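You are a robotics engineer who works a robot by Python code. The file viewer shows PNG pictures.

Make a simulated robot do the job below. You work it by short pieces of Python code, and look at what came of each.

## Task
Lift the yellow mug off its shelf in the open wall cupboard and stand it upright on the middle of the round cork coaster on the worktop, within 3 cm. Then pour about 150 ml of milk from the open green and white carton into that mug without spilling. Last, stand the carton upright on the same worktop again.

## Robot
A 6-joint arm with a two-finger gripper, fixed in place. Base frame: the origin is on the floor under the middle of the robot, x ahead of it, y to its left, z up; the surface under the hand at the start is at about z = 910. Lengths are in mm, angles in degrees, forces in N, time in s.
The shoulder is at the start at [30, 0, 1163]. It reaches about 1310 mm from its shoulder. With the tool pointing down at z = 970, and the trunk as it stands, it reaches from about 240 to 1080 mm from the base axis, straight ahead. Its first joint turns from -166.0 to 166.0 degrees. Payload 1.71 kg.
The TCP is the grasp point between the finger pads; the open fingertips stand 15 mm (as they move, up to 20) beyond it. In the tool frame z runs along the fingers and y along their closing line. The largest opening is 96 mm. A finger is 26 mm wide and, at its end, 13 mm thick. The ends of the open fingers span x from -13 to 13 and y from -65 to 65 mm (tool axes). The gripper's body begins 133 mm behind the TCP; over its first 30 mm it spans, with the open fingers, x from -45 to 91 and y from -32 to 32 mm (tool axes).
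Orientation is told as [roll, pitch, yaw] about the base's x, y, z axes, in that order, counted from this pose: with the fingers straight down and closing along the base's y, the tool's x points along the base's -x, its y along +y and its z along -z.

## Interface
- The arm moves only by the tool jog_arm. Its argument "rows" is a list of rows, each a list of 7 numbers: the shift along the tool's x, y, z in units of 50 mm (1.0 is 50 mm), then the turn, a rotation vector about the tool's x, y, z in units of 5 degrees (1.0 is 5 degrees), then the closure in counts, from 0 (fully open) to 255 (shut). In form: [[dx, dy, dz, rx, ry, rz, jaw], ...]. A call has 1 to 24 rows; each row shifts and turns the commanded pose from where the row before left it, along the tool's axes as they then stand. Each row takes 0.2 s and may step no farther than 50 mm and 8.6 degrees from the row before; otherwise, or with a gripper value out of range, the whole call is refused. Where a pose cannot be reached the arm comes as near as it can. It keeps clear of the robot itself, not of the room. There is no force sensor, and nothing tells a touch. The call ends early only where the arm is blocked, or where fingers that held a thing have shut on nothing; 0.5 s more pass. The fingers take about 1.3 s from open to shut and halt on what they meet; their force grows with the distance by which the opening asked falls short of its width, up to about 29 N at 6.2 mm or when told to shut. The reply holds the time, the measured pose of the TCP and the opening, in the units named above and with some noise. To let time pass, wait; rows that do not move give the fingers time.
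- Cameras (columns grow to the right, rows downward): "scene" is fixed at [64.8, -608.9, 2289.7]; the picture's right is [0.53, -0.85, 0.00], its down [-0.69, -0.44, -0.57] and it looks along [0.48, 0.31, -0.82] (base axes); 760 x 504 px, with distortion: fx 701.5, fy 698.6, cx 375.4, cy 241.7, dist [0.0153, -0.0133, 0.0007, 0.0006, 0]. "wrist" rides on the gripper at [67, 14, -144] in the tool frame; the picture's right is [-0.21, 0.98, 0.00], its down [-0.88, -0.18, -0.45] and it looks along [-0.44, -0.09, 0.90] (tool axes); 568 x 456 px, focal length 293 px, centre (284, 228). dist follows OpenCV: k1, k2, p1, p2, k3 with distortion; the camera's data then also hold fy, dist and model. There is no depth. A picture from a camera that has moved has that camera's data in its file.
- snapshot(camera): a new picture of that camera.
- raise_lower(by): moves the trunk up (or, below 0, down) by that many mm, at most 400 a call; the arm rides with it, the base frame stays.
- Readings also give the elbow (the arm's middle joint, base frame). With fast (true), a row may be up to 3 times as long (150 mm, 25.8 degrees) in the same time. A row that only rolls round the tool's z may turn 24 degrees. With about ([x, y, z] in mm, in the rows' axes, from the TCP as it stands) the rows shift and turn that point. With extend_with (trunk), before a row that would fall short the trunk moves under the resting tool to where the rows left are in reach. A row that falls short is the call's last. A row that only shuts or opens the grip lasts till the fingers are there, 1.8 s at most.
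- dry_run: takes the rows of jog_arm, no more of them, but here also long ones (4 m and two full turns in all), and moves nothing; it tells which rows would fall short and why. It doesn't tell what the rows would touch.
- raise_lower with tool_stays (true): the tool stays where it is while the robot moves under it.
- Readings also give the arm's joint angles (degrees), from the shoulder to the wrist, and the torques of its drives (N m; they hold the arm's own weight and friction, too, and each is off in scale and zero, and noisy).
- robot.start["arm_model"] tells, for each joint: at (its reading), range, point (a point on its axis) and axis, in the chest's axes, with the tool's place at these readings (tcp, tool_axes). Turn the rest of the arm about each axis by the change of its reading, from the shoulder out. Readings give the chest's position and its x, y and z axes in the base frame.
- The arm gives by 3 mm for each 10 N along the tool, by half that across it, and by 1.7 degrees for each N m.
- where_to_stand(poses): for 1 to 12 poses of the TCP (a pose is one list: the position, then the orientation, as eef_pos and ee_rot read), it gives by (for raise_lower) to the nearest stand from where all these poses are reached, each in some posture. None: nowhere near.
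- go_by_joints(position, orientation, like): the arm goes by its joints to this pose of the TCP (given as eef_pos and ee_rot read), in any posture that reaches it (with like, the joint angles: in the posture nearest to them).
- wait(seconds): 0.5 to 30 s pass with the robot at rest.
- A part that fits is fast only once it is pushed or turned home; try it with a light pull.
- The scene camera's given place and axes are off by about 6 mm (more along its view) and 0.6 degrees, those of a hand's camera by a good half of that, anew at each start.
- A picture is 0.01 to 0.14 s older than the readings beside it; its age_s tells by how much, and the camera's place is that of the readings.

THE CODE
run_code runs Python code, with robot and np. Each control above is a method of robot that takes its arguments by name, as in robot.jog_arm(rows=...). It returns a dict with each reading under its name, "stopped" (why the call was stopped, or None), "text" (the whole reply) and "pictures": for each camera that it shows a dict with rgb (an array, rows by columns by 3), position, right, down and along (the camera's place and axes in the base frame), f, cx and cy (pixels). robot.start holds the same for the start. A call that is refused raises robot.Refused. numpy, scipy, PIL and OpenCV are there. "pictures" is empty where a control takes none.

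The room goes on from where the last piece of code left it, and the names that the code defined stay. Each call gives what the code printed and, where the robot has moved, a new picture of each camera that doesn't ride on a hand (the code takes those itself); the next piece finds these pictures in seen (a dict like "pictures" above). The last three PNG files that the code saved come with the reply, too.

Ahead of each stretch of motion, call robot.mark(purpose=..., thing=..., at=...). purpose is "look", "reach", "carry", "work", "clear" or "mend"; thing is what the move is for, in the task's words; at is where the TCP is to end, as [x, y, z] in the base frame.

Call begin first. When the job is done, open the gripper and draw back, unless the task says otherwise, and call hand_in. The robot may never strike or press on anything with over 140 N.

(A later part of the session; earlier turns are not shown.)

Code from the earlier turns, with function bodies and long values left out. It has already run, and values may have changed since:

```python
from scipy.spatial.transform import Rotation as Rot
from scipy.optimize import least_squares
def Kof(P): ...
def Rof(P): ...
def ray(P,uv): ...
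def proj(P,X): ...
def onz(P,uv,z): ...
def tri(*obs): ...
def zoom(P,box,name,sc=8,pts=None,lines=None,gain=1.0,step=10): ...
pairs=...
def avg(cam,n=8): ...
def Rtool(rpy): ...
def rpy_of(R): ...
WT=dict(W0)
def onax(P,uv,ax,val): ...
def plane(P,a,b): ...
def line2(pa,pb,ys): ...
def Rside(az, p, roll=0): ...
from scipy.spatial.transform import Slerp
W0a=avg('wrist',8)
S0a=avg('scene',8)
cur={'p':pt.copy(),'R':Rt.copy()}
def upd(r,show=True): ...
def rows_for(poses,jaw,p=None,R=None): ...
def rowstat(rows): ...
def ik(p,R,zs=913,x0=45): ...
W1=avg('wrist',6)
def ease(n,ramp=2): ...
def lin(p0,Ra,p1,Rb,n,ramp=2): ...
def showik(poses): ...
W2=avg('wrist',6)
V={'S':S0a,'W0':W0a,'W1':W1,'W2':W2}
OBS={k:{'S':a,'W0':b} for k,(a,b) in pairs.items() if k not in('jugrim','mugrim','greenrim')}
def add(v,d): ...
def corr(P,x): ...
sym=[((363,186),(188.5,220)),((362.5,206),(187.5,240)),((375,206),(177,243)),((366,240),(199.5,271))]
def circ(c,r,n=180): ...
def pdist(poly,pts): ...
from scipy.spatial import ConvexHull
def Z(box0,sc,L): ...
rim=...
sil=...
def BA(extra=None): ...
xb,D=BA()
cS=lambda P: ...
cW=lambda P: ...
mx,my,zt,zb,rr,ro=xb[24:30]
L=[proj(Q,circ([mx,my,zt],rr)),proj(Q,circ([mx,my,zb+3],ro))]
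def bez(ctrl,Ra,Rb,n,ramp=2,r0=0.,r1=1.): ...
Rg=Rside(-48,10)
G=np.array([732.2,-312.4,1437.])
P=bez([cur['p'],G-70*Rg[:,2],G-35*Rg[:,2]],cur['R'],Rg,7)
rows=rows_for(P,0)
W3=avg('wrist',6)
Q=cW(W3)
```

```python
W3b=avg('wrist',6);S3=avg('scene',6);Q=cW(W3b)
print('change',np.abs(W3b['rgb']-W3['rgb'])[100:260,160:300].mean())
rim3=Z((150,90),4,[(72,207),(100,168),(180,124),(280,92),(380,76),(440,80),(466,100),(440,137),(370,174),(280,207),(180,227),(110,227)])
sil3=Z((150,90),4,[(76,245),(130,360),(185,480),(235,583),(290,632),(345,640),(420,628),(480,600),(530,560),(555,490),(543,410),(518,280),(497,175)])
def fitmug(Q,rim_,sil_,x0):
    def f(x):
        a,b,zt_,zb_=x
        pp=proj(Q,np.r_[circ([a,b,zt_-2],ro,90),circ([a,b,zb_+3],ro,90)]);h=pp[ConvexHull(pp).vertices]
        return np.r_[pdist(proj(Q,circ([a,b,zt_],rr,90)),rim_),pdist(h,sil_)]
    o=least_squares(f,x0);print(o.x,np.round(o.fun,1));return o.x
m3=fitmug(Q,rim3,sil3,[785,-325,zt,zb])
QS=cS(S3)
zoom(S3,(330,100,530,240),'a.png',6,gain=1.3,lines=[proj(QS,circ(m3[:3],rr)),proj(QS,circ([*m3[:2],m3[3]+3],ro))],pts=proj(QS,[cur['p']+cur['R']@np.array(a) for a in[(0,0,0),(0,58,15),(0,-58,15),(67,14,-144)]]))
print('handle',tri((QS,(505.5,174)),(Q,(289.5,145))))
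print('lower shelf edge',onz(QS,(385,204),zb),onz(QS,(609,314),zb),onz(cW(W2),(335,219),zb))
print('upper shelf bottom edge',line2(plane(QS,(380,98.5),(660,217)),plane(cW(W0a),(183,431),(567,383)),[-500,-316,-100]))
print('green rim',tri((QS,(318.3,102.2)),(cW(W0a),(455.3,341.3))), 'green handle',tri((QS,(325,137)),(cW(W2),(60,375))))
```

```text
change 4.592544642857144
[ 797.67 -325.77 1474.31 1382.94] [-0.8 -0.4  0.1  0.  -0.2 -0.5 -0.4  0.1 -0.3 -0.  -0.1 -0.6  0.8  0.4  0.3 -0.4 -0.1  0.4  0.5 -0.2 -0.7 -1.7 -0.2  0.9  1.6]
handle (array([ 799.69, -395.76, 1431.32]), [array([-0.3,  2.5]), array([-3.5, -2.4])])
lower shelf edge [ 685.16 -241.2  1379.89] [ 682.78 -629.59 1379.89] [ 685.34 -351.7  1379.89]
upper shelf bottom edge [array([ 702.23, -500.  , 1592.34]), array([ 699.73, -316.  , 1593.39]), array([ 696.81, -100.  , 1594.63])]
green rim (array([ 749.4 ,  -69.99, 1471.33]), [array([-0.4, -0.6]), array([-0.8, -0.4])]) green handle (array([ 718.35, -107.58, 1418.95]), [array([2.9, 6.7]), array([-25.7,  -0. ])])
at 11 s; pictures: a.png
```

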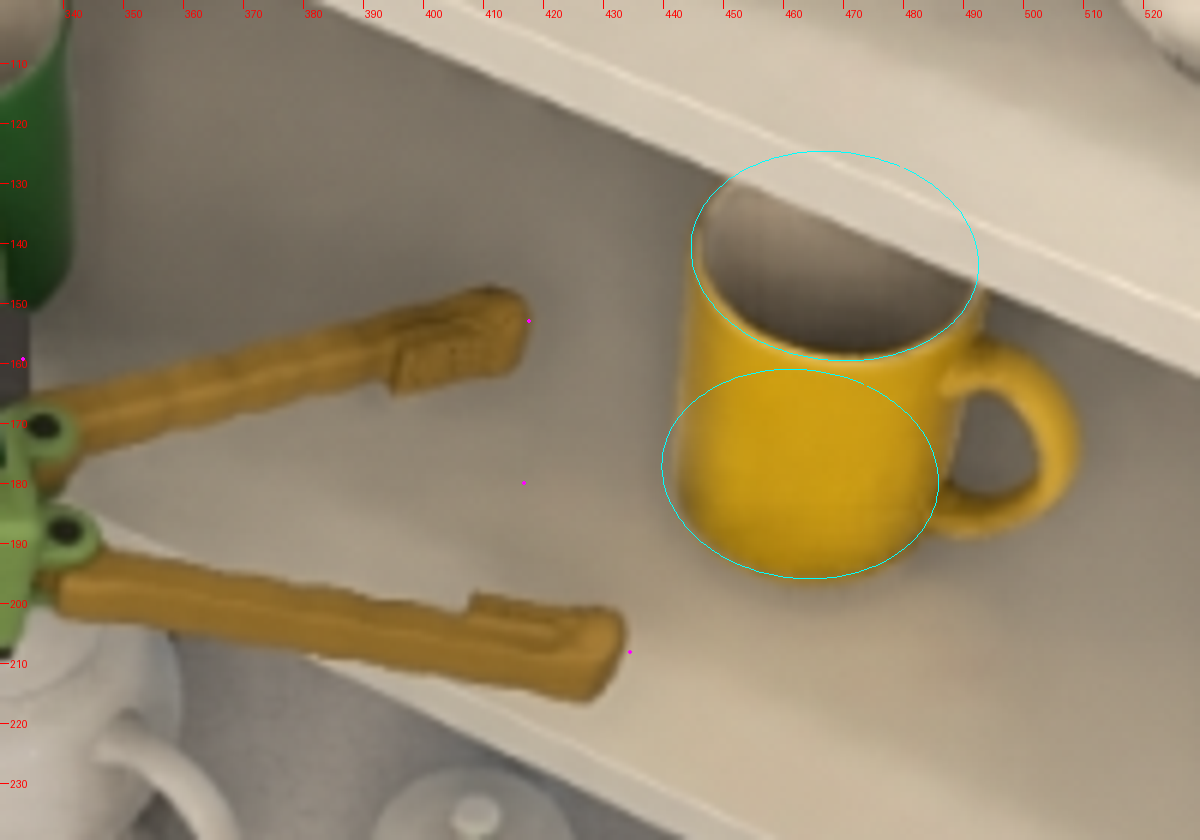

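```python
silS=Z((330,100),6,[(686,270),(678,400),(677,490),(730,560),(810,582),(890,565),(962,440),(984,310)])
rimS=Z((330,100),6,[(699,250),(730,312),(790,350),(850,359),(920,345),(965,312)])
def f(x):
    out=[]
    for C,r_,s_ in((Q,rim3,sil3),(QS,rimS,silS)):
        pp=proj(C,np.r_[circ([*x,zt-2],ro,90),circ([*x,zb+3],ro,90)]);h=pp[ConvexHull(pp).vertices]
        out+=[pdist(proj(C,circ([*x,zt],rr,90)),r_),pdist(h,s_)]
    return np.concatenate(out)
o=least_squares(f,[798,-326]);print(o.x,np.round(o.fun,1))
Rg=Rside(-42,10); G=np.array([*o.x,1437.])
P=bez([cur['p'],G-80*Rg[:,2],G-65*Rg[:,2],G-32*Rg[:,2]],cur['R'],Rg,8,r1=.7)
for q,Rq in P: print(Rq.T@(G-q))
rows=rows_for(P,0);print(rowstat(rows))
assert np.linalg.norm(o.x-[799,-327])<4
robot.mark(purpose='reach',thing='yellow mug',at=G.tolist())
r=upd(robot.jog_arm(rows=rows))
W4=avg('wrist',6);Q=cW(W4)
zoom(W4,(150,90,420,330),'a.png',4,gain=1.4,lines=[proj(Q,circ([*G[:2],zt],rr)),proj(Q,circ([*G[:2],zb+3],ro))])
print(cur['R'].T@(G-cur['p']))
```

```text
[ 800.51 -327.52] [ 0.   0.4  0.7  0.7  0.6  0.4  0.4  0.  -0.6 -0.4 -0.5 -0.8  1.4  1.   0.9  0.1 -0.3 -0.   0.  -0.6 -0.8 -1.   0.6  1.7  2.5  0.4  0.1  0.3 -0.1
 -0.5 -0.8  1.5  0.2 -0.4  0.3  0.1 -0.2  0.6 -0.1]
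[  8.51 -33.33  91.97]
[  6.28 -24.86  88.28]
[  3.28 -13.53  80.64]
[ 1.2  -5.35 70.06]
[ 0.29 -1.07 57.67]
[ 0.03 -0.08 44.85]
[ 0.   -0.   36.28]
[-0.  0. 32.]
(8, np.float64(12.848612316173266), np.float64(1.2608043357153278))
time: 12.7
eef_pos: [777.4, -307.8, 1441.7]
ee_rot: [0.1, 79.7, 137.6]
width: 95.9
joint angles: [14.5, 0.7, 0.0, 79.4, -70.1, 29.4, -106.9]
joint torques: [-0.56, -13.68, -0.15, -19.16, -0.83, -0.34, -0.08]
elbow: [38.4, -1.1, 1411.3]
joints allow a turn about the tool's z of: [280.0, -60.0]
trunk travel left (down, up): [-80.0, 310.0]
chest position: [14.6, 0.5, 912.1]
chest axes: [[0.9999, 0.0, -0.0155], [0.0, 1.0, 0.0], [0.0155, 0.0, 0.9999]]
[ 0.8  -1.07 30.71]
at 13 s; pictures: scene, a.png
```

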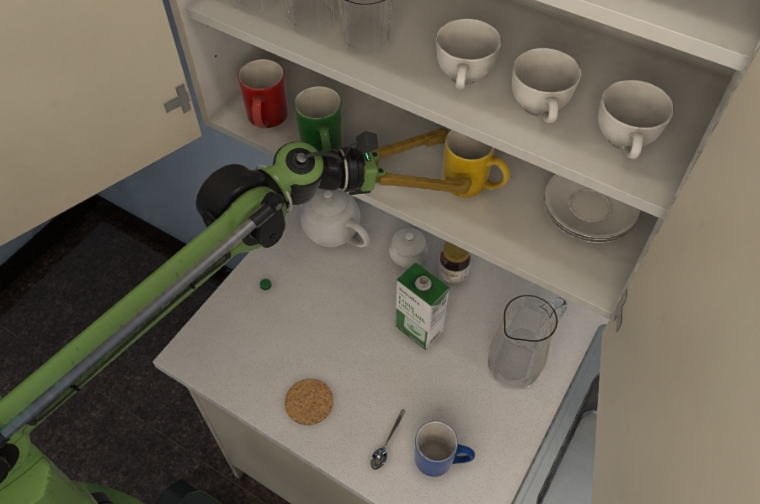

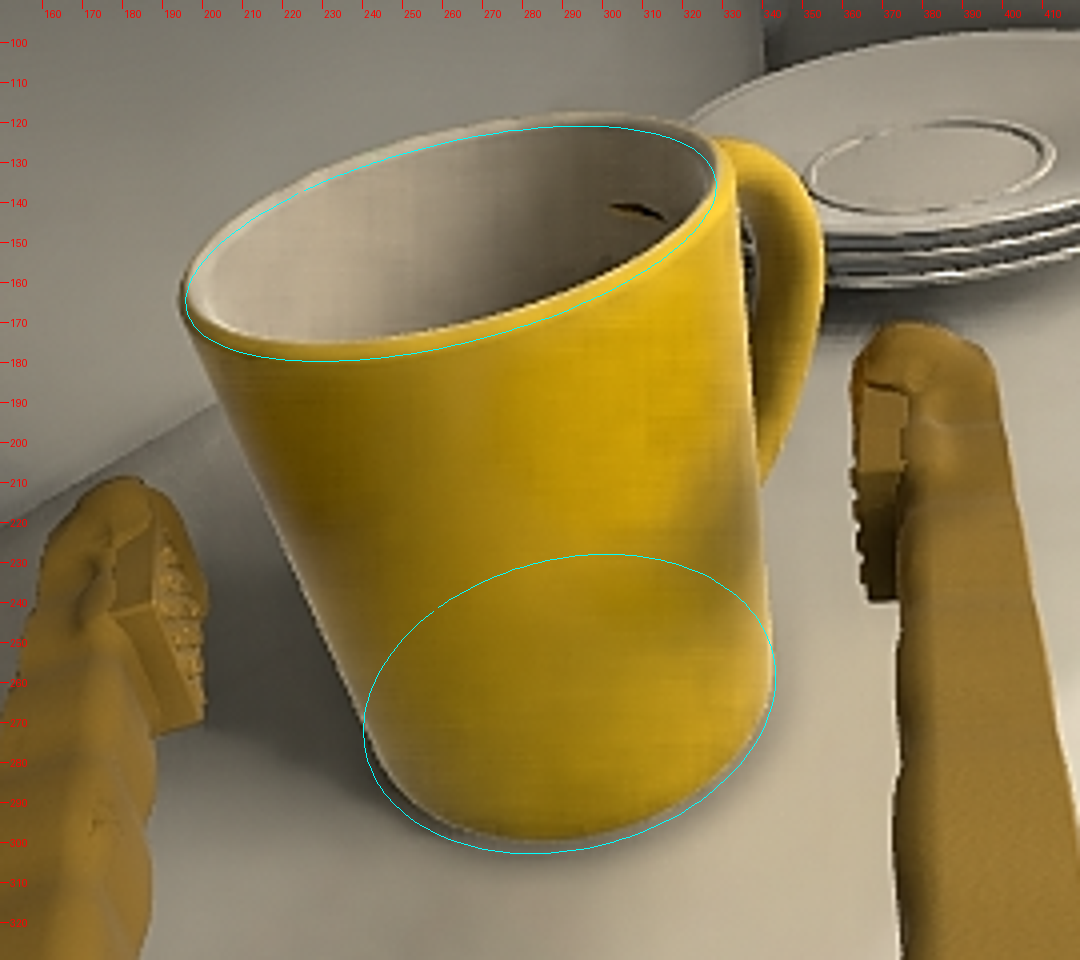

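```python
G2=G+2*Rg[:,2]
P=lin(cur['p'],cur['R'],G2,cur['R'],4,1)
rows=rows_for(P,0)+[[0,0,0,0,0,0,0],[0,0,0,0,0,0,255]]
r=upd(robot.jog_arm(rows=rows))
W5=avg('wrist',6);Q=cW(W5);pose5=(cur['p'].copy(),cur['R'].copy())
zoom(W5,(140,90,420,370),'a.png',4,gain=1.4,lines=[proj(Q,circ([*G[:2],zt+1.5],rr)),proj(Q,circ([*G[:2],zb+4.5],ro))])
print(cur['R'].T@(G-cur['p']))
```

```text
time: 14.9
eef_pos: [801.4, -329.3, 1438.3]
ee_rot: [-1.4, 79.6, 136.2]
width: 83.6
joint angles: [15.9, 4.0, 0.0, 79.7, -68.9, 28.1, -107.9]
joint torques: [-0.09, -14.98, -0.27, -20.01, -1.21, -0.7, 0.01]
elbow: [63.3, -10.2, 1410.3]
joints allow a turn about the tool's z of: [280.0, -60.0]
trunk travel left (down, up): [-80.0, 310.0]
chest position: [14.8, 0.4, 912.1]
chest axes: [[0.9999, 0.0, -0.0158], [0.0, 1.0, 0.0001], [0.0158, -0.0001, 0.9999]]
[-1.62 -0.7  -1.59]
at 15 s; pictures: scene, a.png
```

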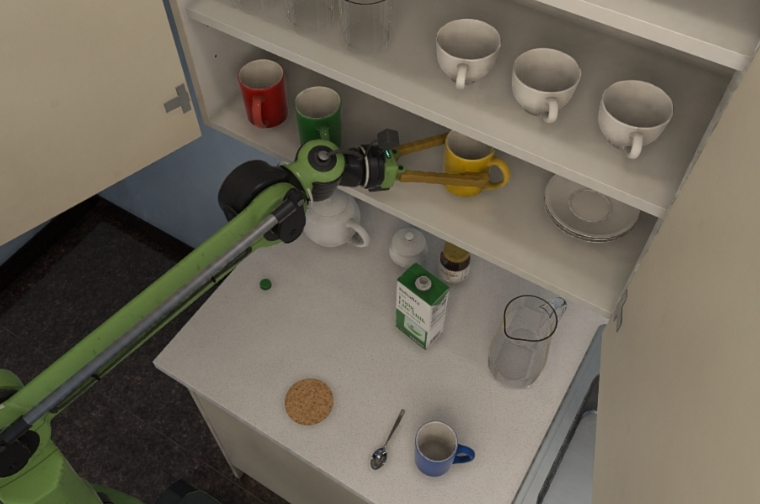

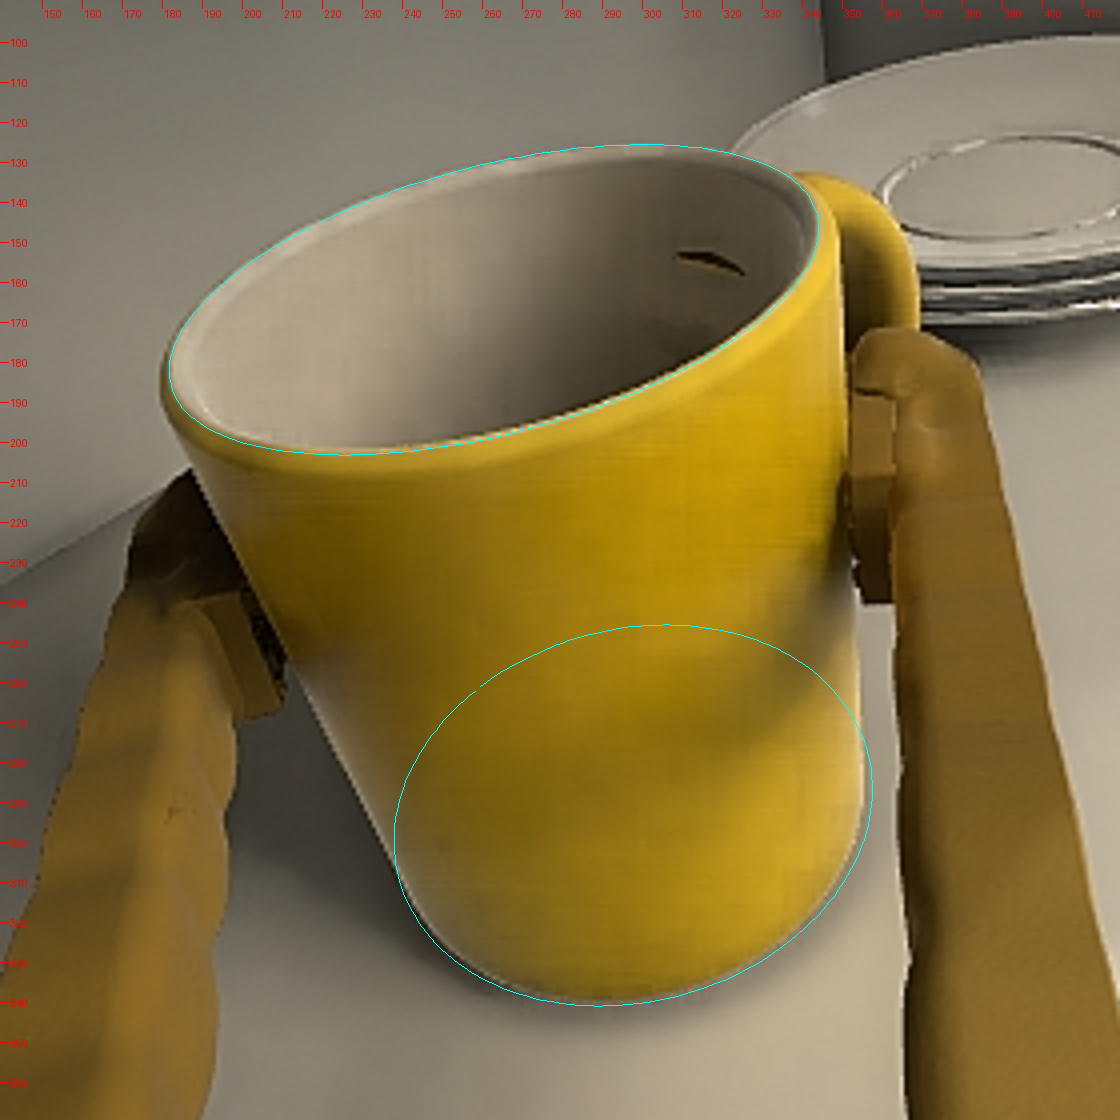

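```python
robot.mark(purpose='carry',thing='yellow mug',at=[477,-189,970])
p0=cur['p'].copy()
P=bez([p0,p0+[0,0,18],p0+[-8,5,16],p0+[-70,45,16]],cur['R'],cur['R'],6)
for q,_ in P:print(q-p0)
r=upd(robot.jog_arm(rows=rows_for(P,255)))
W6=avg('wrist',6)
Q=cW(W5)
zoom(W6,(140,90,420,370),'a.png',4,gain=1.4,lines=[proj(Q,circ([*G[:2],zt+1.5],rr)),proj(Q,circ([*G[:2],zb+4.5],ro))])
```

```text
[-0.93  0.59  7.58]
[-11.73   7.49  14.75]
[-31.14  19.95  16.01]
[-50.57  32.47  16.05]
[-63.52  40.82  16.01]
[-70.  45.  16.]
time: 16.6
eef_pos: [732.3, -283.9, 1452.4]
ee_rot: [-0.8, 79.9, 136.7]
width: 83.6
joint angles: [13.3, -4.8, 0.0, 78.1, -71.0, 30.5, -105.7]
joint torques: [-0.35, -11.03, -0.21, -20.64, -1.27, -0.42, -0.15]
elbow: [-8.6, 11.0, 1409.4]
joints allow a turn about the tool's z of: [280.0, -60.0]
trunk travel left (down, up): [-80.0, 310.0]
chest position: [14.8, 0.4, 912.1]
chest axes: [[0.9999, 0.0, -0.0158], [0.0, 1.0, 0.0], [0.0158, 0.0, 0.9999]]
at 17 s; pictures: scene, a.png
```

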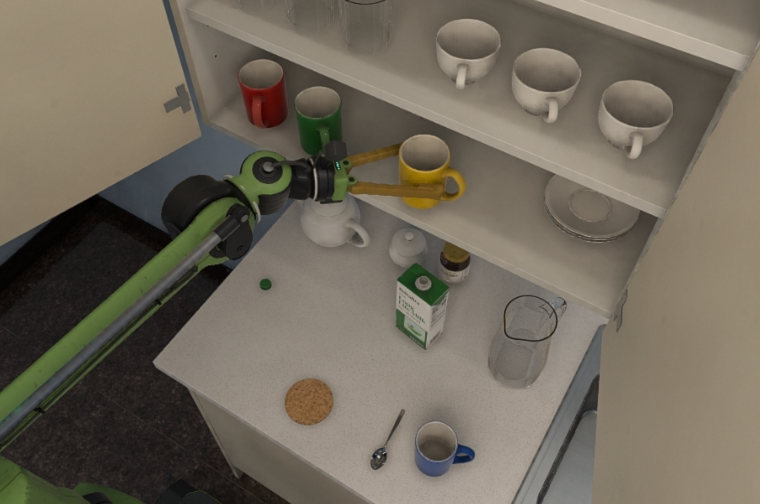

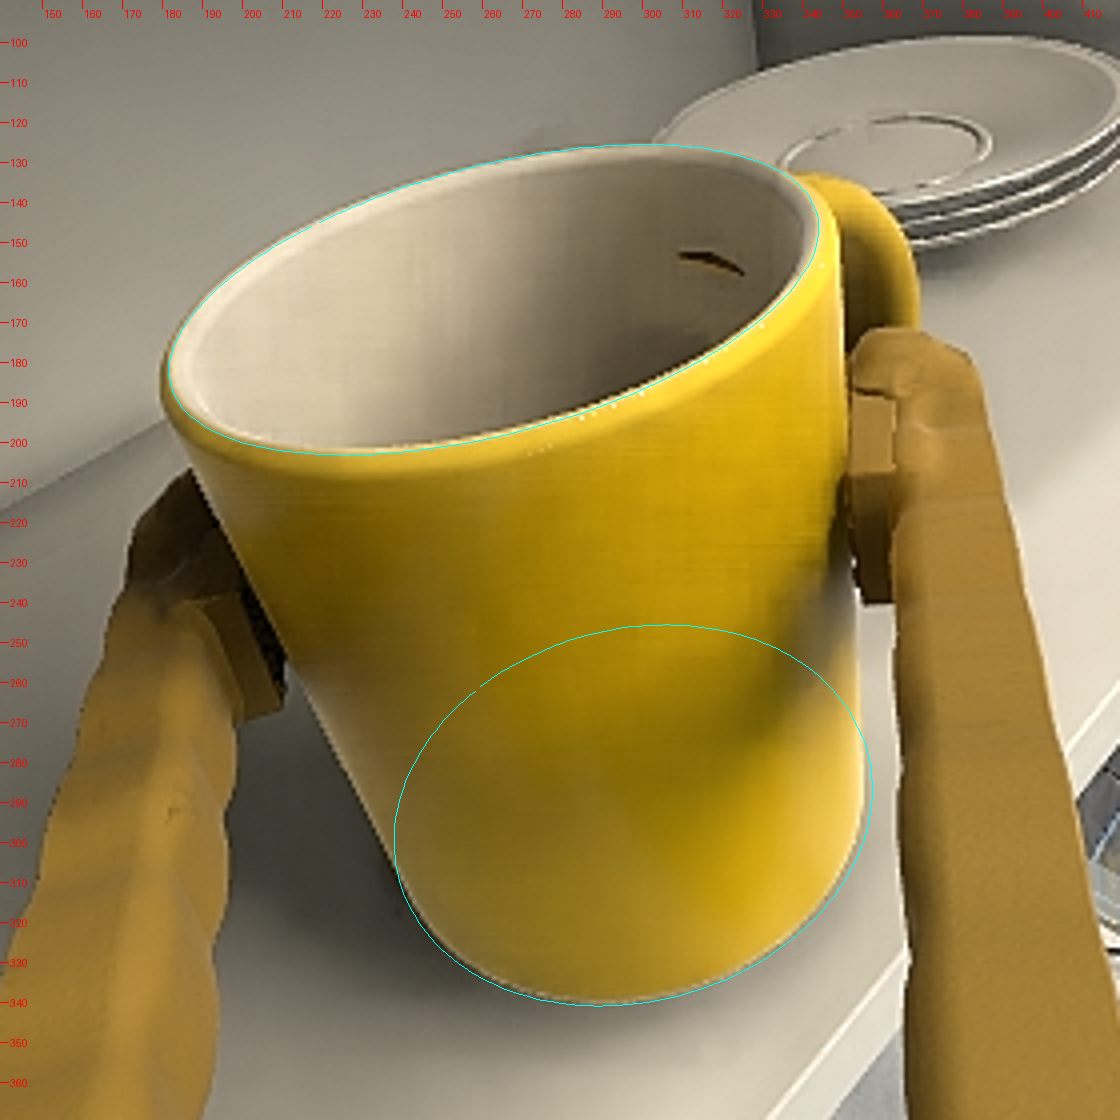

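```python
Rz=lambda a:Rot.from_euler('z',a,degrees=True).as_matrix()
Rp=Rz(-20)@pose5[1]
p0=cur['p'].copy(); H=np.array([477,-189,1030.])
P=bez([p0,p0+[-130,60,4],[500,-195,1470],[477,-189,1330],H],cur['R'],Rp,19,r0=.2,r1=1)
showik(P);rows=rows_for(P,255);print(rowstat(rows))
d=robot.dry_run(rows=rows+rows_for([(H-[0,0,65],Rp)],255,H,Rp));print(d['text'])
assert 'every row is in reach' in d['text']
assert all(q[2]>1446 for q,_ in P if q[0]>630)
r=upd(robot.jog_arm(rows=rows))
W7=avg('wrist',6);S7=avg('scene',6);Q=cW(W7)
zoom(W7,(0,0,568,456),'a.png',2,gain=1.2,lines=[proj(Q,circ(D['coaster'],50))],step=50)
```

```text
[ 721. -279. 1453.] [  13.   -5.   79.  -70.   31. -107.] [ 538. -111. 1497.]
[ 699. -269. 1454.] [  12.   -8.   79.  -71.   32. -107.] [ 517. -102. 1498.]
[ 666. -255. 1454.] [  11.  -12.   78.  -71.   33. -106.] [ 483.  -88. 1498.]
[ 633. -242. 1453.] [  10.  -16.   77.  -71.   33. -105.] [ 450.  -74. 1497.]
[ 600. -229. 1447.] [   9.  -20.   76.  -72.   36. -104.] [ 419.  -59. 1491.]
[ 568. -218. 1434.] [   7.  -23.   76.  -74.   39. -103.] [ 392.  -43. 1479.]
[ 541. -209. 1413.] [   5.  -27.   78.  -75.   42. -101.] [ 370.  -29. 1457.]
[ 521. -202. 1384.] [   3.  -29.   80.  -76.   45. -100.] [ 354.  -18. 1428.]
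[ 507. -198. 1351.] [  2. -31.  83. -76.  48. -99.] [ 345.  -10. 1396.]
[ 497. -195. 1317.] [  1. -32.  87. -77.  51. -98.] [ 340.   -3. 1361.]
[ 490. -193. 1281.] [ -1. -33.  91. -77.  53. -97.] [ 338.    3. 1326.]
[ 486. -191. 1246.] [ -2. -32.  96. -78.  56. -97.] [ 338.    8. 1291.]
[ 482. -190. 1210.] [ -2. -31. 101. -78.  58. -96.] [ 340.   13. 1255.]
[ 480. -190. 1174.] [ -3. -29. 106. -78.  60. -96.] [ 343.   17. 1219.]
[ 479. -189. 1138.] [ -4. -27. 112. -78.  62. -95.] [ 347.   21. 1183.]
[ 478. -189. 1102.] [ -5. -23. 119. -79.  64. -95.] [ 352.   24. 1147.]
[ 477. -189. 1066.] [ -5. -18. 127. -79.  66. -94.] [ 357.   28. 1111.]
[ 477. -189. 1042.] [ -5. -15. 132. -79.  68. -94.] [ 360.   30. 1087.]
[ 477. -189. 1030.] [ -6. -13. 135. -79.  68. -94.] [ 362.   31. 1075.]
(19, np.float64(35.994016255706654), np.float64(1.4641245572449821))
every row is in reach
time: 21.3
eef_pos: [475.2, -189.6, 1030.2]
ee_rot: [0.5, 79.3, 118.4]
width: 83.6
joint angles: [-5.4, -14.5, 0.0, 132.5, -78.8, 67.7, -93.6]
joint torques: [-0.3, -3.21, -0.17, -15.2, -2.48, -0.05, -0.06]
elbow: [-95.3, -10.3, 1396.0]
joints allow a turn about the tool's z of: [260.0, -70.0]
trunk travel left (down, up): [-80.0, 310.0]
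chest position: [14.7, 0.5, 912.1]
chest axes: [[0.9999, 0.0, -0.0157], [0.0, 1.0, 0.0], [0.0157, 0.0, 0.9999]]
at 21 s; pictures: scene, a.png
```

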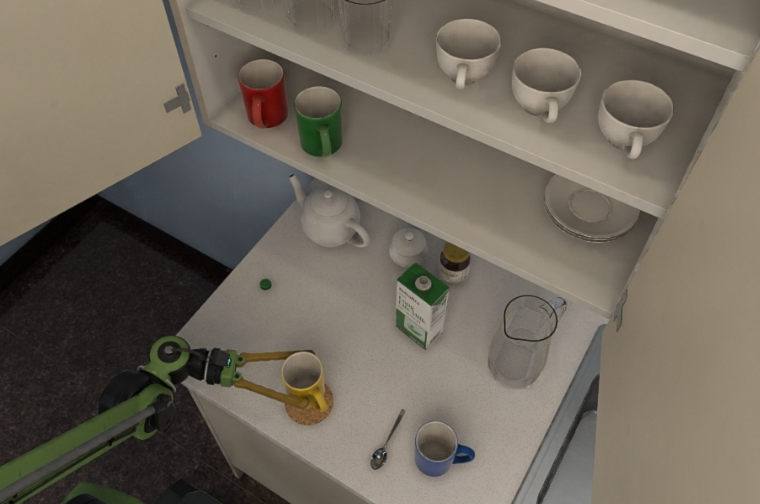

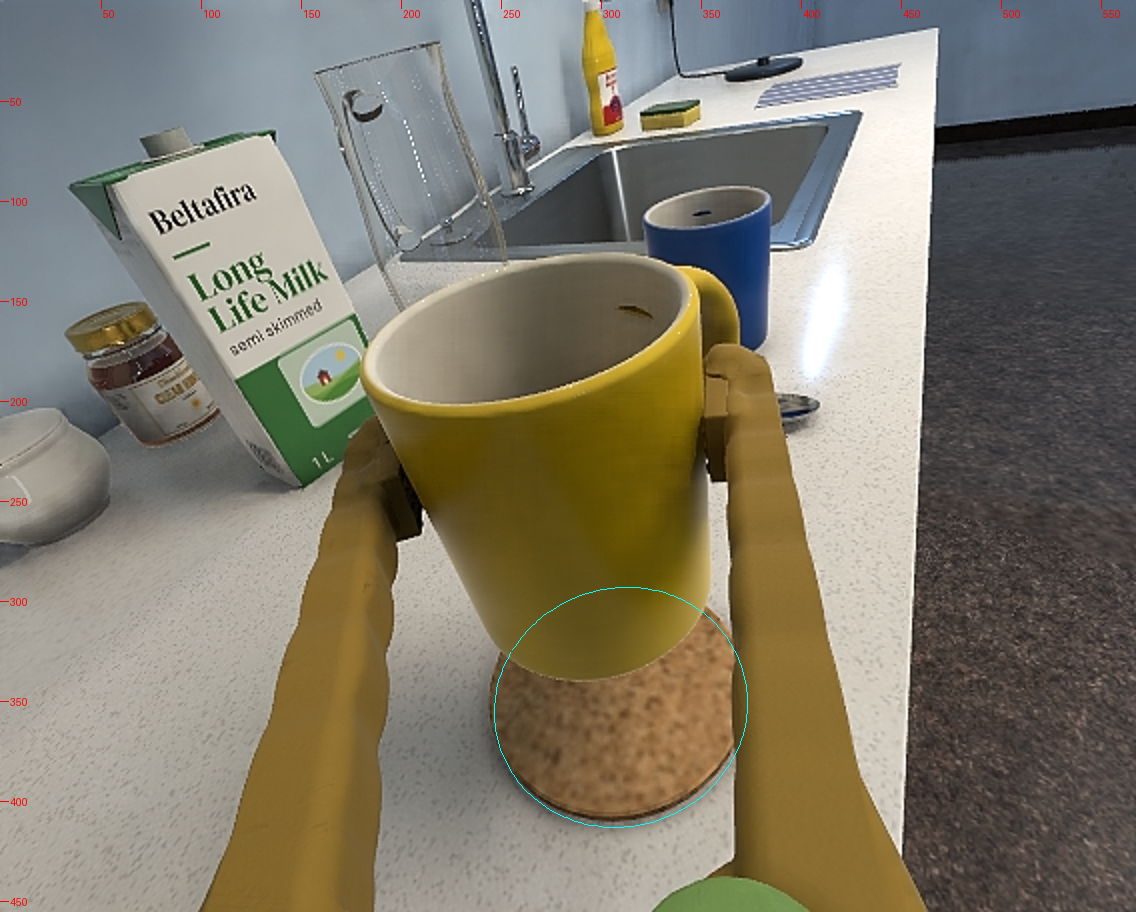

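```python
zoom(W7,(235,290,380,420),'a.png',7,gain=1.2)
zoom(W7,(25,55,195,255),'b.png',6,gain=1.2)
zoom(S7,(265,340,345,430),'c.png',10,gain=1.3)
```

```text
at 21 s; pictures: a.png, b.png, c.png
```

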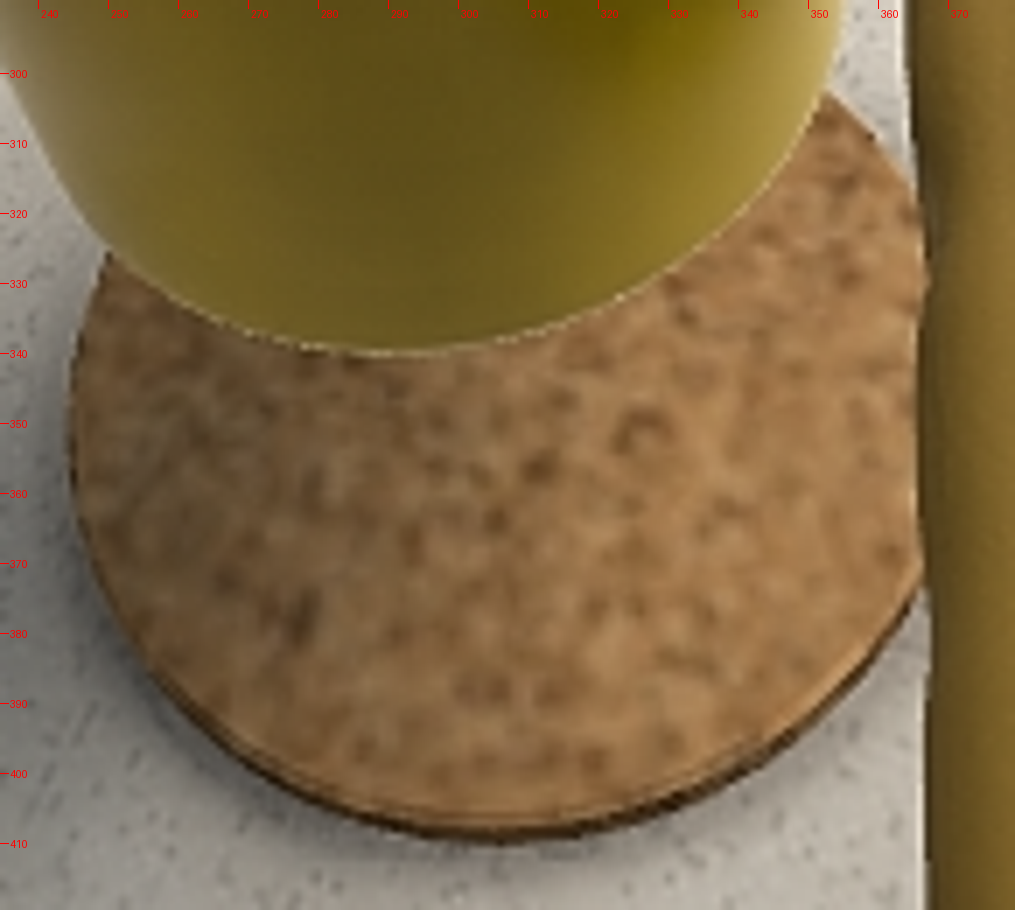

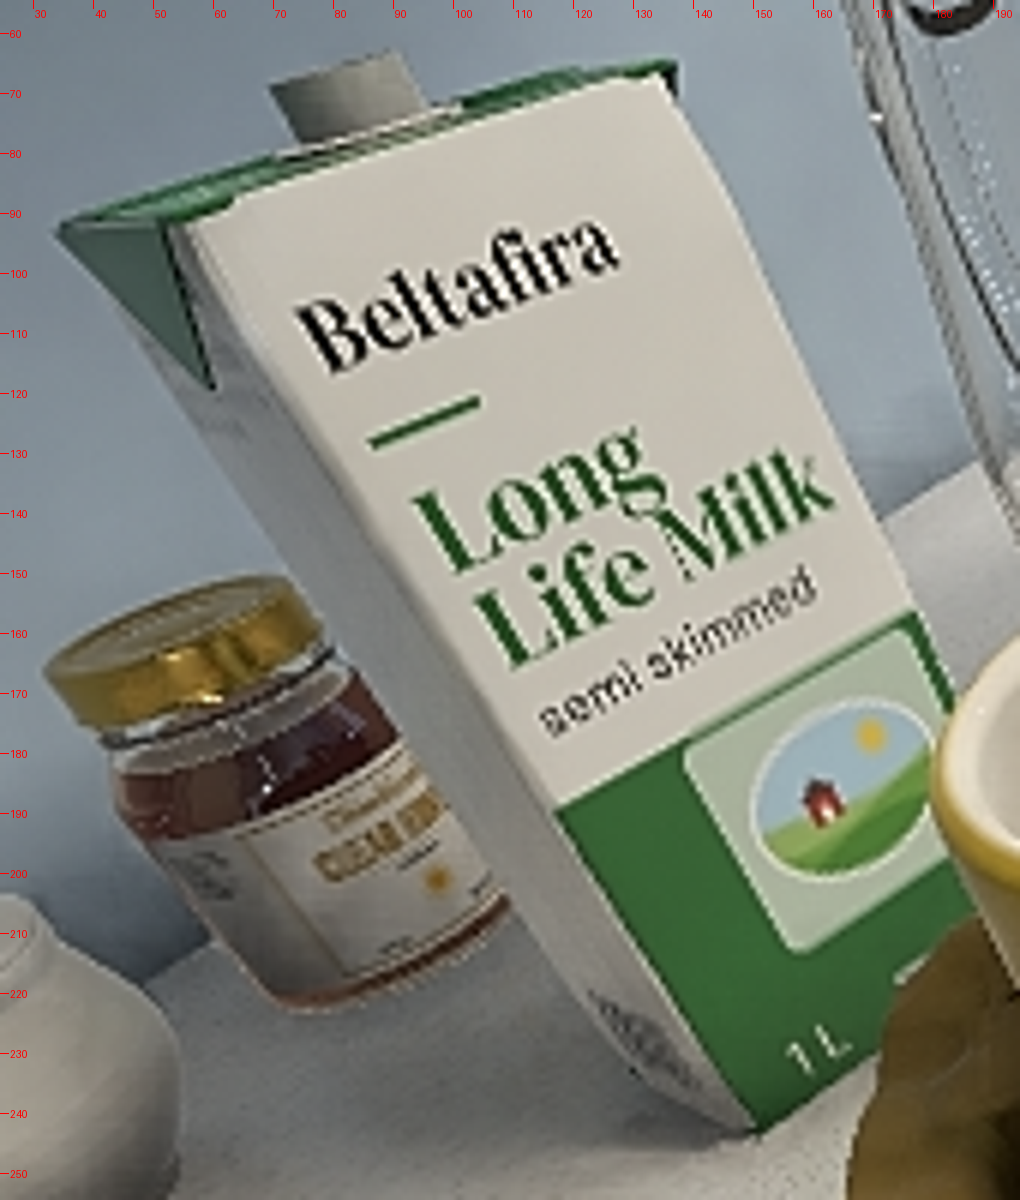

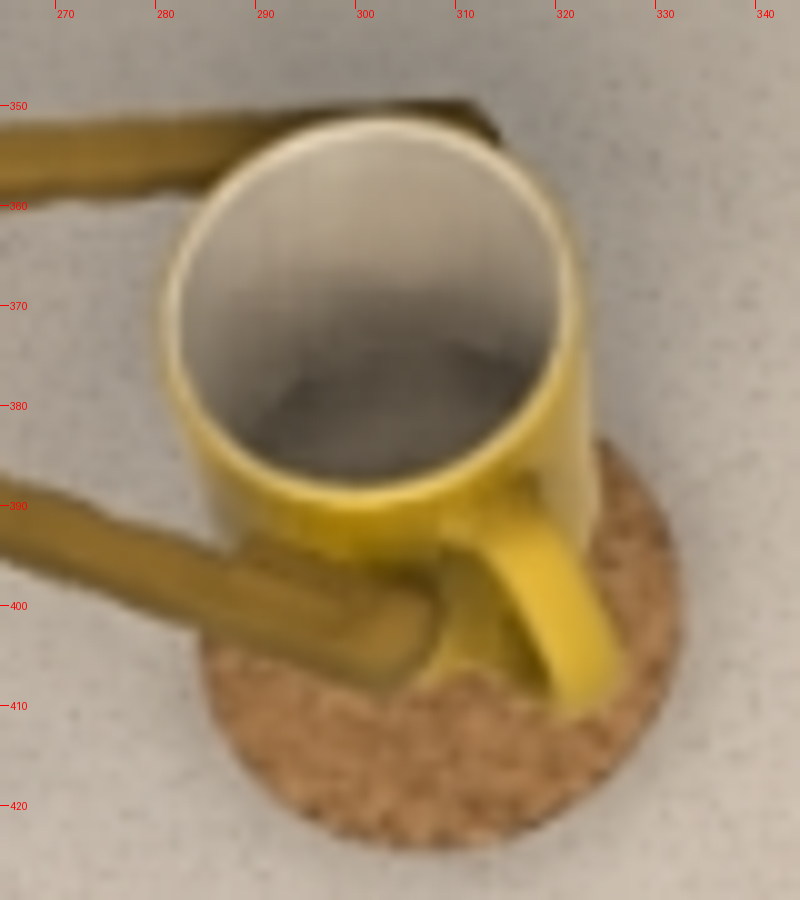

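```python
V.update(W3=W3b,W4=W4,W5=W5,W7=W7,S3=S3,S7=S7)
z7=lambda x,y:tuple(Z((25,55),6,[(x,y)])[0])
add('W7',dict(c_tfl=z7(178,221),c_tfr=z7(676,61),c_tbl=z7(55,228),c_bfl=z7(760,1138),spout=z7(334,69),house=z7(822,803)))
rim5=Z((140,90),4,[(169,368),(205,295),(300,228),(420,180),(540,153),(650,145),(760,163),(818,225),(780,297),(680,370),(560,420),(430,450),(330,454),(220,432)])
sil5=Z((140,90),4,[(185,455),(240,560),(310,695),(380,830),(440,935),(520,985),(600,1000),(700,980),(790,925),(850,840),(862,720),(857,620),(846,420),(841,280)])
rimS7=Z((265,340),10,[(172,322),(195,232),(270,155),(385,126),(490,160),(555,230),(568,295),(540,390),(460,468),(355,495),(255,465),(192,400)])
coW7=Z((235,290),7,[(106,255),(80,335),(68,430),(82,535),(125,635),(200,725),(300,790),(400,822),(500,829),(620,812),(740,762),(850,675),(915,580),(905,180),(870,128),(832,90)])
coS=Z((140,260),5,[(724,712),(757,628),(850,591),(935,622),(966,703),(930,790),(838,826),(755,793)])
coW1=Z((300,60),5,[(66,478),(100,392),(185,358),(260,392),(291,462),(255,552),(170,584),(97,550)])
def BA2():
    keys=[k for k in OBS if k!='coaster']; X0=[D[k] if k in D else tri(*[(V[v],uv) for v,uv in OBS[k].items()])[0] for k in keys]
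    wv=[v for v in V if v[0]=='W']
    x0=np.r_[xb[:24],[732,-312,1473,93,37.7,38.6],[800,-328],[474,-188,1066],[477,-189,913,50],np.zeros(6*len(wv)),np.ravel(X0)]
    n0=39+6*len(wv)
    def f(x):
        C={v:corr(P,x[:6] if v[0]=='S' else x[6:12]+x[39+6*wv.index(v):45+6*wv.index(v)]) for v,P in V.items()}
        r=[x[:3]/[5,5,8],x[3:6]/.5,x[6:9]/3,x[9:12]/.35,(x[39:n0].reshape(-1,6)/[.3,.3,.3,.06,.06,.06]).ravel()]
        T=corr(WT,x[6:12])
        for (a,b),F in zip(sym,x[12:24].reshape(-1,3)): r+=[(proj(T,F)[0]-a)/1.,(proj(T,F*[1,-1,1])[0]-b)/1.]
        mx,my,zt,hh,rr,ro=x[24:30]
        A=np.array([mx,my,zt]);B=np.array([*x[30:32],zt]);Cc=x[32:35]
        for v,c,r_,s_ in [(v,A,rim[v],sil[v]) for v in rim]+[('W3',B,rim3,sil3),('S3',B,rimS,silS),('W5',B,rim5,sil5),('W7',Cc,rim5,sil5),('S7',Cc,rimS7,None)]:
            r.append(pdist(proj(C[v],circ(c,rr,60)),r_)/.7)
            if s_ is not None:
                pp=proj(C[v],np.r_[circ(c-[0,0,2],ro,60),circ(c-[0,0,hh-8],ro,60),circ(c-[0,0,hh-3],ro-1.8,60),circ(c-[0,0,hh],ro-6,60)]);h=pp[ConvexHull(pp).vertices]
                r.append(pdist(h,s_)/1.2)
        for v,pts in(('W7',coW7),('S',coS),('W1',coW1)):
            r.append(pdist(proj(C[v],circ(x[35:38]-[0,0,0 if v=='W7' else 1.5],x[38],60)),pts)/.7)
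        for k,X in zip(keys,x[n0:].reshape(-1,3)):
            for v,uv in OBS[k].items(): r.append((proj(C[v],X)[0]-uv)/.6)
        Dd=dict(zip(keys,x[n0:].reshape(-1,3)))
        zs=np.array([Dd['corner'][2],Dd['c_bfl'][2],Dd['c_bfr'][2]]); r.append((zs-zs.mean())/1.); r.append([(zs.mean()-910)/4])
        return np.concatenate(r)
    o=least_squares(f,x0,x_scale='jac',max_nfev=6)
    x=o.x; print('cost',o.cost,len(o.fun)); print('scene',x[:6],'wrist',x[6:12]); print('fingers',x[12:24].reshape(-1,3)); print('mug',x[24:35],'coaster',x[35:39])
    Dd=dict(zip(keys,x[n0:].reshape(-1,3)))
    for k in keys: print(k,Dd[k])
    return x,Dd
import time;t0=time.time()
xb,D=BA2();print(time.time()-t0)
```

```text
cost 49.07812817429394 394
scene [-0.33 -0.62  4.96 -0.37 -0.24 -0.41] wrist [ 3.31  1.46 -0.28  0.28 -0.16  0.17]
fingers [[  8.37  48.28   3.23]
 [  7.06  42.57 -19.  ]
 [  6.28  48.14 -19.21]
 [-11.13  42.63 -19.43]]
mug [ 733.17 -313.23 1472.63   94.9    37.92   39.18  801.56 -328.1   475.51 -189.7  1067.79] coaster [ 478.26 -189.44  913.59   50.28]
cap [661.14  59.88 912.18]
corner [377.   147.47 908.97]
c_tfl [ 724.57 -249.5  1099.49]
c_tfr [ 707.95 -336.94 1100.12]
c_tbl [ 781.03 -259.64 1100.03]
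c_tbr [ 763.43 -347.43 1101.26]
c_bfl [ 724.83 -250.64  909.13]
c_bfr [ 708.24 -335.85  908.94]
spout [ 744.75 -298.29 1111.74]
bluerim [ 511.2  -463.72 1003.38]
spoon_end [ 566.55 -364.49  906.99]
sugarknob [ 898.05 -180.85  996.47]
teaknob [ 868.58   16.43 1049.97]
teaspout [ 897.47  143.33 1011.21]
house [ 713.75 -296.1   967.55]
5.729237794876099
at 21 s; pictures: none, as the robot has not moved
```

```python
p0=cur['p'].copy(); tgt=p0+[2.7,0.3,-59.5]
robot.mark(purpose='carry',thing='yellow mug',at=tgt.tolist())
sl=Slerp([0,1],Rot.from_matrix([cur['R'],Rp]))
P=[(p0+(tgt-p0)*t,sl(t).as_matrix()) for t in(.15,.42,.66,.82,.91,.96,1)]
r=upd(robot.jog_arm(rows=rows_for(P,255)))
W8=avg('wrist',6);Q=cW(W8)
zoom(W8,(140,90,420,370),'a.png',4,gain=1.2,pts=np.r_[rim5,sil5],lines=[proj(Q,circ(xb[35:38],xb[38]))])
print(tgt)
```

```text
time: 22.9
eef_pos: [479.5, -188.2, 974.8]
ee_rot: [-0.6, 79.7, 116.5]
width: 83.6
joint angles: [-5.8, -3.5, 0.0, 146.8, -79.4, 68.8, -92.9]
joint torques: [0.0, -6.59, -0.18, -8.65, 2.27, 0.18, 0.07]
elbow: [-2.2, -1.0, 1410.7]
joints allow a turn about the tool's z of: [260.0, -70.0]
trunk travel left (down, up): [-80.0, 310.0]
chest position: [14.3, 0.7, 912.3]
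chest axes: [[0.9999, 0.0, -0.0152], [0.0, 1.0, -0.0002], [0.0152, 0.0002, 0.9999]]
[ 477.9 -189.3  970.7]
at 23 s; pictures: scene, a.png
```

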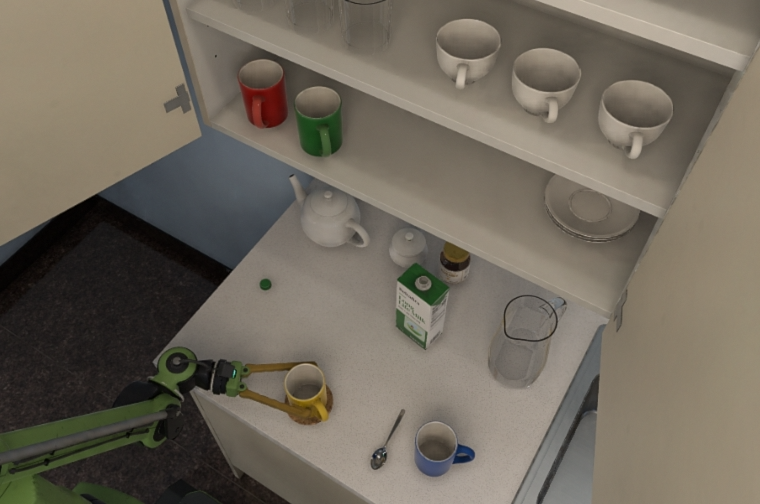

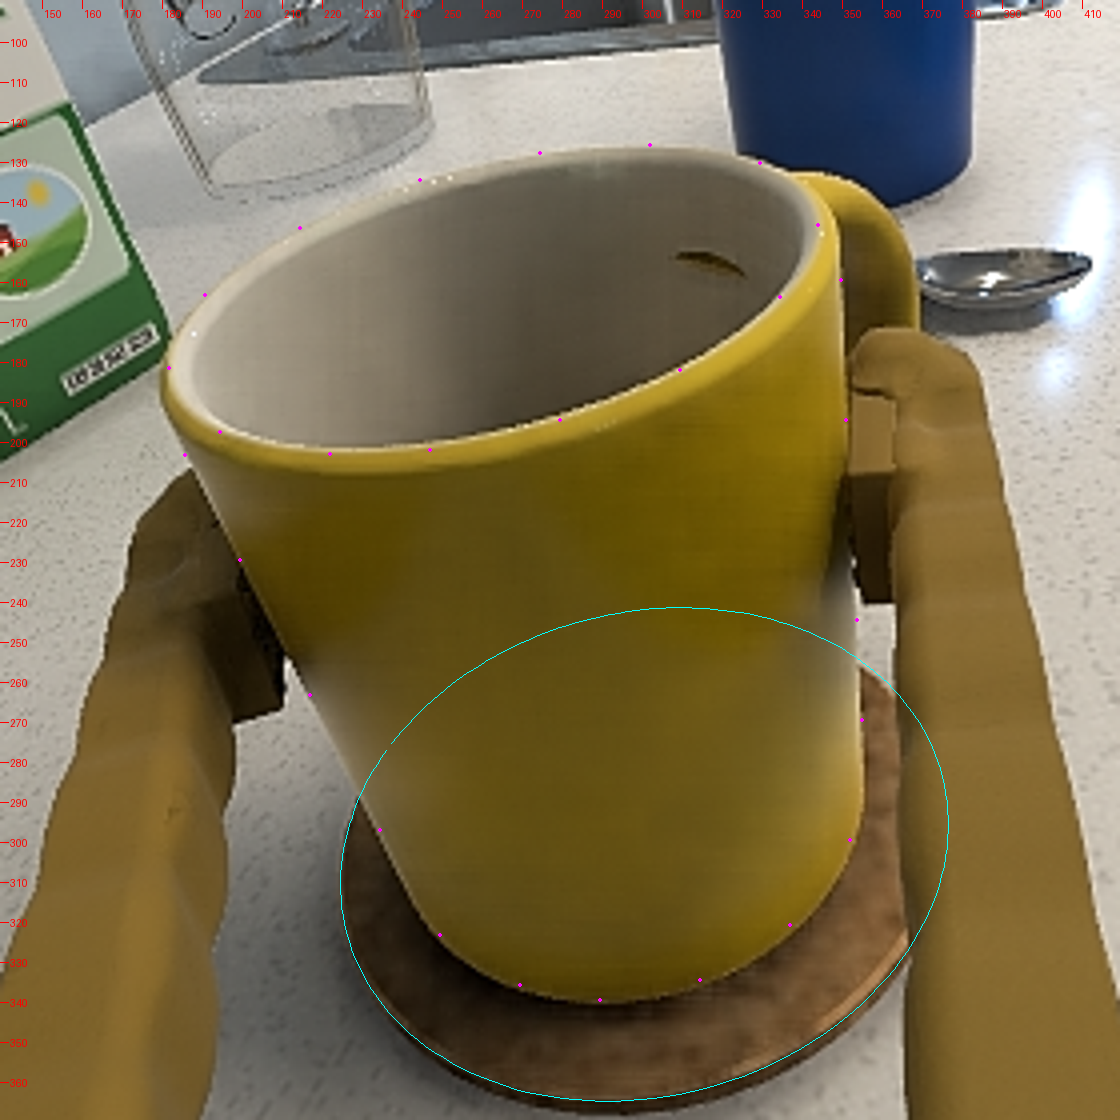

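```python
M=np.array([479.5,-188.2,1011.])
def carton_R(phit,th,psi):
    # columns: t (face that goes down), w (toward wrist), a (axis)
    B=np.c_[[1,0,0],[0,-1,0],[0,0,1]].astype(float)
    return Rz(phit)@Rot.from_euler('y',th,degrees=True).as_matrix()@Rz(psi)
# carton frame: x = tilt dir, y = away from wrist, z = axis, origin = spout top centre
def tool_in_carton(p,down,back): return np.array([0,-back,-down]),Rside(90,p)
def hit_box(o,X,lo,hi):
    d=X-o
    with np.errstate(all='ignore'):
        t1=(lo-o)/d;t2=(hi-o)/d
    tn=np.minimum(t1,t2).max(-1);tf=np.maximum(t1,t2).min(-1)
    return (tn<tf)&(tf>0)&(tn<1)
WTc=cW(WT)
def cam_at(p,R):
    C=dict(WTc);C['position']=p+R@WTc['position']
    for k in('right','down','along'):C[k]=R@WTc[k]
    return C
LO=np.array([-28.5,-44.5,-203]);HI=np.array([28.5,44.5,-12])
g=np.array(np.meshgrid(np.linspace(-28.5,28.5,12),np.linspace(-44.5,44.5,24),np.linspace(-203,-12,80))).reshape(3,-1).T
surf=g[(np.abs(g[:,0])>28)|(np.abs(g[:,1])>44)|(g[:,2]>-12.1)|(g[:,2]<-202.9)]
def spout_place(phit,th,psi,before=10,clear=9):
    Rc=carton_R(phit,th,psi); t=Rz(phit)[:,0]
    lipoff=carton_R(phit,th,0)[:,0]*9
    S=M-before*t-lipoff*[1,1,0]
    X=S+surf@Rc.T; rad=np.hypot(*(X-M)[:,:2].T)
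    need=[(M[2]+clear-X[rad<40+clear*.7,2]).max(),(909+15-X[:,2]).max()]
    return S+[0,0,max(need)],Rc,max(need)+lipoff[2]
def visible(C,S,Rc,depth,W=568,Hh=456):
    X=circ(M-[0,0,depth],35,72);o=np.array(C['position'])
    k=(M[2]-o[2])/(X[:,2]-o[2]);Y=o+k[:,None]*(X-o);ok=np.hypot(*(Y-M)[:,:2].T)<35
    ok&=~hit_box(Rc.T@(o-S),(X-S)@Rc,LO,HI)
    uv=proj(C,X);ok&=(uv[:,0]>0)&(uv[:,0]<W)&(uv[:,1]>0)&(uv[:,1]<Hh)
    return int(ok.sum()*5)
for p in(10,15,20):
  for down in(60,75):
    for psi in(0,-15,-30):
      out=[]
      for th in(75,90):
        S,Rc,h=spout_place(200,th,psi);tp,tR=tool_in_carton(p,down,4);P_=S+Rc@tp;R_=Rc@tR
        C=cam_at(P_,R_)
        out.append(f"th{th} lip+{h:.0f} vis {[visible(C,S,Rc,d) for d in(88,70,52)]} sc {visible(cS(S7),S,Rc,52)} spout {np.round(proj(C,S)[0])} wz {ik(P_,R_)[1][2]:.0f}")
      print(p,down,psi,' | '.join(out))
```

```text
10 60 0 th75 lip+38 vis [0, 0, 0] sc 145 spout [247. 104.] wz 1054 | th90 lip+28 vis [0, 0, 0] sc 145 spout [247. 104.] wz 1048
10 60 -15 th75 lip+45 vis [0, 0, 45] sc 145 spout [247. 104.] wz 1124 | th90 lip+39 vis [0, 0, 0] sc 145 spout [247. 104.] wz 1124
10 60 -30 th75 lip+56 vis [50, 95, 130] sc 145 spout [247. 104.] wz 1193 | th90 lip+47 vis [0, 65, 90] sc 145 spout [247. 104.] wz 1193
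10 75 0 th75 lip+38 vis [0, 0, 0] sc 145 spout [237.  65.] wz 1050 | th90 lip+28 vis [0, 0, 0] sc 145 spout [237.  65.] wz 1048
10 75 -15 th75 lip+45 vis [0, 0, 20] sc 145 spout [237.  65.] wz 1120 | th90 lip+39 vis [0, 0, 0] sc 145 spout [237.  65.] wz 1124
10 75 -30 th75 lip+56 vis [35, 85, 100] sc 145 spout [237.  65.] wz 1189 | th90 lip+47 vis [0, 30, 60] sc 145 spout [237.  65.] wz 1193
15 60 0 th75 lip+38 vis [0, 0, 0] sc 145 spout [246. 107.] wz 1059 | th90 lip+28 vis [0, 0, 0] sc 145 spout [246. 107.] wz 1048
15 60 -15 th75 lip+45 vis [0, 0, 65] sc 145 spout [246. 107.] wz 1128 | th90 lip+39 vis [0, 0, 0] sc 145 spout [246. 107.] wz 1123
15 60 -30 th75 lip+56 vis [70, 105, 135] sc 145 spout [246. 107.] wz 1196 | th90 lip+47 vis [0, 55, 80] sc 145 spout [246. 107.] wz 1191
15 75 0 th75 lip+38 vis [0, 0, 0] sc 145 spout [235.  68.] wz 1056 | th90 lip+28 vis [0, 0, 0] sc 145 spout [235.  68.] wz 1048
15 75 -15 th75 lip+45 vis [0, 0, 55] sc 145 spout [235.  68.] wz 1124 | th90 lip+39 vis [0, 0, 0] sc 145 spout [235.  68.] wz 1123
15 75 -30 th75 lip+56 vis [65, 85, 95] sc 145 spout [235.  68.] wz 1192 | th90 lip+47 vis [0, 25, 50] sc 145 spout [235.  68.] wz 1191
20 60 0 th75 lip+38 vis [0, 0, 0] sc 145 spout [245. 111.] wz 1065 | th90 lip+28 vis [0, 0, 0] sc 145 spout [245. 111.] wz 1048
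20 60 -15 th75 lip+45 vis [0, 0, 85] sc 145 spout [245. 111.] wz 1132 | th90 lip+39 vis [0, 0, 0] sc 145 spout [245. 111.] wz 1121
20 60 -30 th75 lip+56 vis [80, 110, 125] sc 145 spout [245. 111.] wz 1198 | th90 lip+47 vis [0, 45, 80] sc 145 spout [245. 111.] wz 1187
20 75 0 th75 lip+38 vis [0, 0, 0] sc 145 spout [234.  72.] wz 1061 | th90 lip+28 vis [0, 0, 0] sc 145 spout [234.  72.] wz 1048
20 75 -15 th75 lip+45 vis [0, 0, 60] sc 145 spout [234.  72.] wz 1128 | th90 lip+39 vis [0, 0, 0] sc 145 spout [234.  72.] wz 1121
20 75 -30 th75 lip+56 vis [65, 80, 95] sc 145 spout [234.  72.] wz 1195 | th90 lip+47 vis [0, 20, 50] sc 145 spout [234.  72.] wz 1187
at 23 s; pictures: none, as the robot has not moved
```

```python
p0=cur['p'].copy();hz=cur['R'][:,2]*[1,1,0];hz/=np.linalg.norm(hz)
up=p0-18*hz+[0,0,102]
robot.mark(purpose='clear',thing='yellow mug',at=up.tolist())
r=upd(robot.jog_arm(rows=rows_for([(p0+[0,0,3],cur['R'])],255)+[[0,0,0,0,0,0,0]]))
assert r['width']>94
p0=cur['p'].copy()
P=bez([p0,p0-20*hz+[0,0,22],up],cur['R'],cur['R'],6)
r=upd(robot.jog_arm(rows=rows_for(P,0)))
W9=avg('wrist',10);S9=avg('scene',12);Q=cW(W9)
zoom(W9,(0,0,568,456),'a.png',2,gain=1.2,step=50)
zoom(W9,(220,250,380,420),'b.png',6,gain=1.6,lines=[proj(Q,circ(M,37.9))])
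zoom(S9,(270,350,345,430),'c.png',12,gain=1.3)
```

```text
time: 24.0
eef_pos: [478.9, -188.2, 974.1]
ee_rot: [-3.2, 79.7, 114.0]
width: 95.8
joint angles: [-5.7, -3.7, 0.0, 146.7, -79.3, 68.6, -92.5]
joint torques: [-0.59, -5.92, -0.18, -11.38, -1.7, -0.14, 0.02]
elbow: [-0.9, -1.6, 1414.0]
joints allow a turn about the tool's z of: [260.0, -70.0]
trunk travel left (down, up): [-80.0, 310.0]
chest position: [14.6, 0.5, 912.1]
chest axes: [[0.9999, 0.0, -0.0156], [0.0, 1.0, 0.0], [0.0156, 0.0, 0.9999]]
time: 25.7
eef_pos: [471.3, -173.3, 1077.4]
ee_rot: [-3.3, 79.4, 113.9]
width: 95.8
joint angles: [-8.7, -20.1, 0.0, 123.2, -79.4, 71.6, -92.0]
joint torques: [-0.26, -1.96, -0.22, -16.01, -1.66, 0.04, 0.01]
elbow: [-141.2, -28.2, 1382.9]
joints allow a turn about the tool's z of: [260.0, -80.0]
trunk travel left (down, up): [-80.0, 310.0]
chest position: [14.5, 0.5, 912.1]
chest axes: [[0.9999, 0.0, -0.0155], [0.0, 1.0, 0.0], [0.0155, 0.0, 0.9999]]
at 26 s; pictures: scene, a.png, b.png, c.png
```

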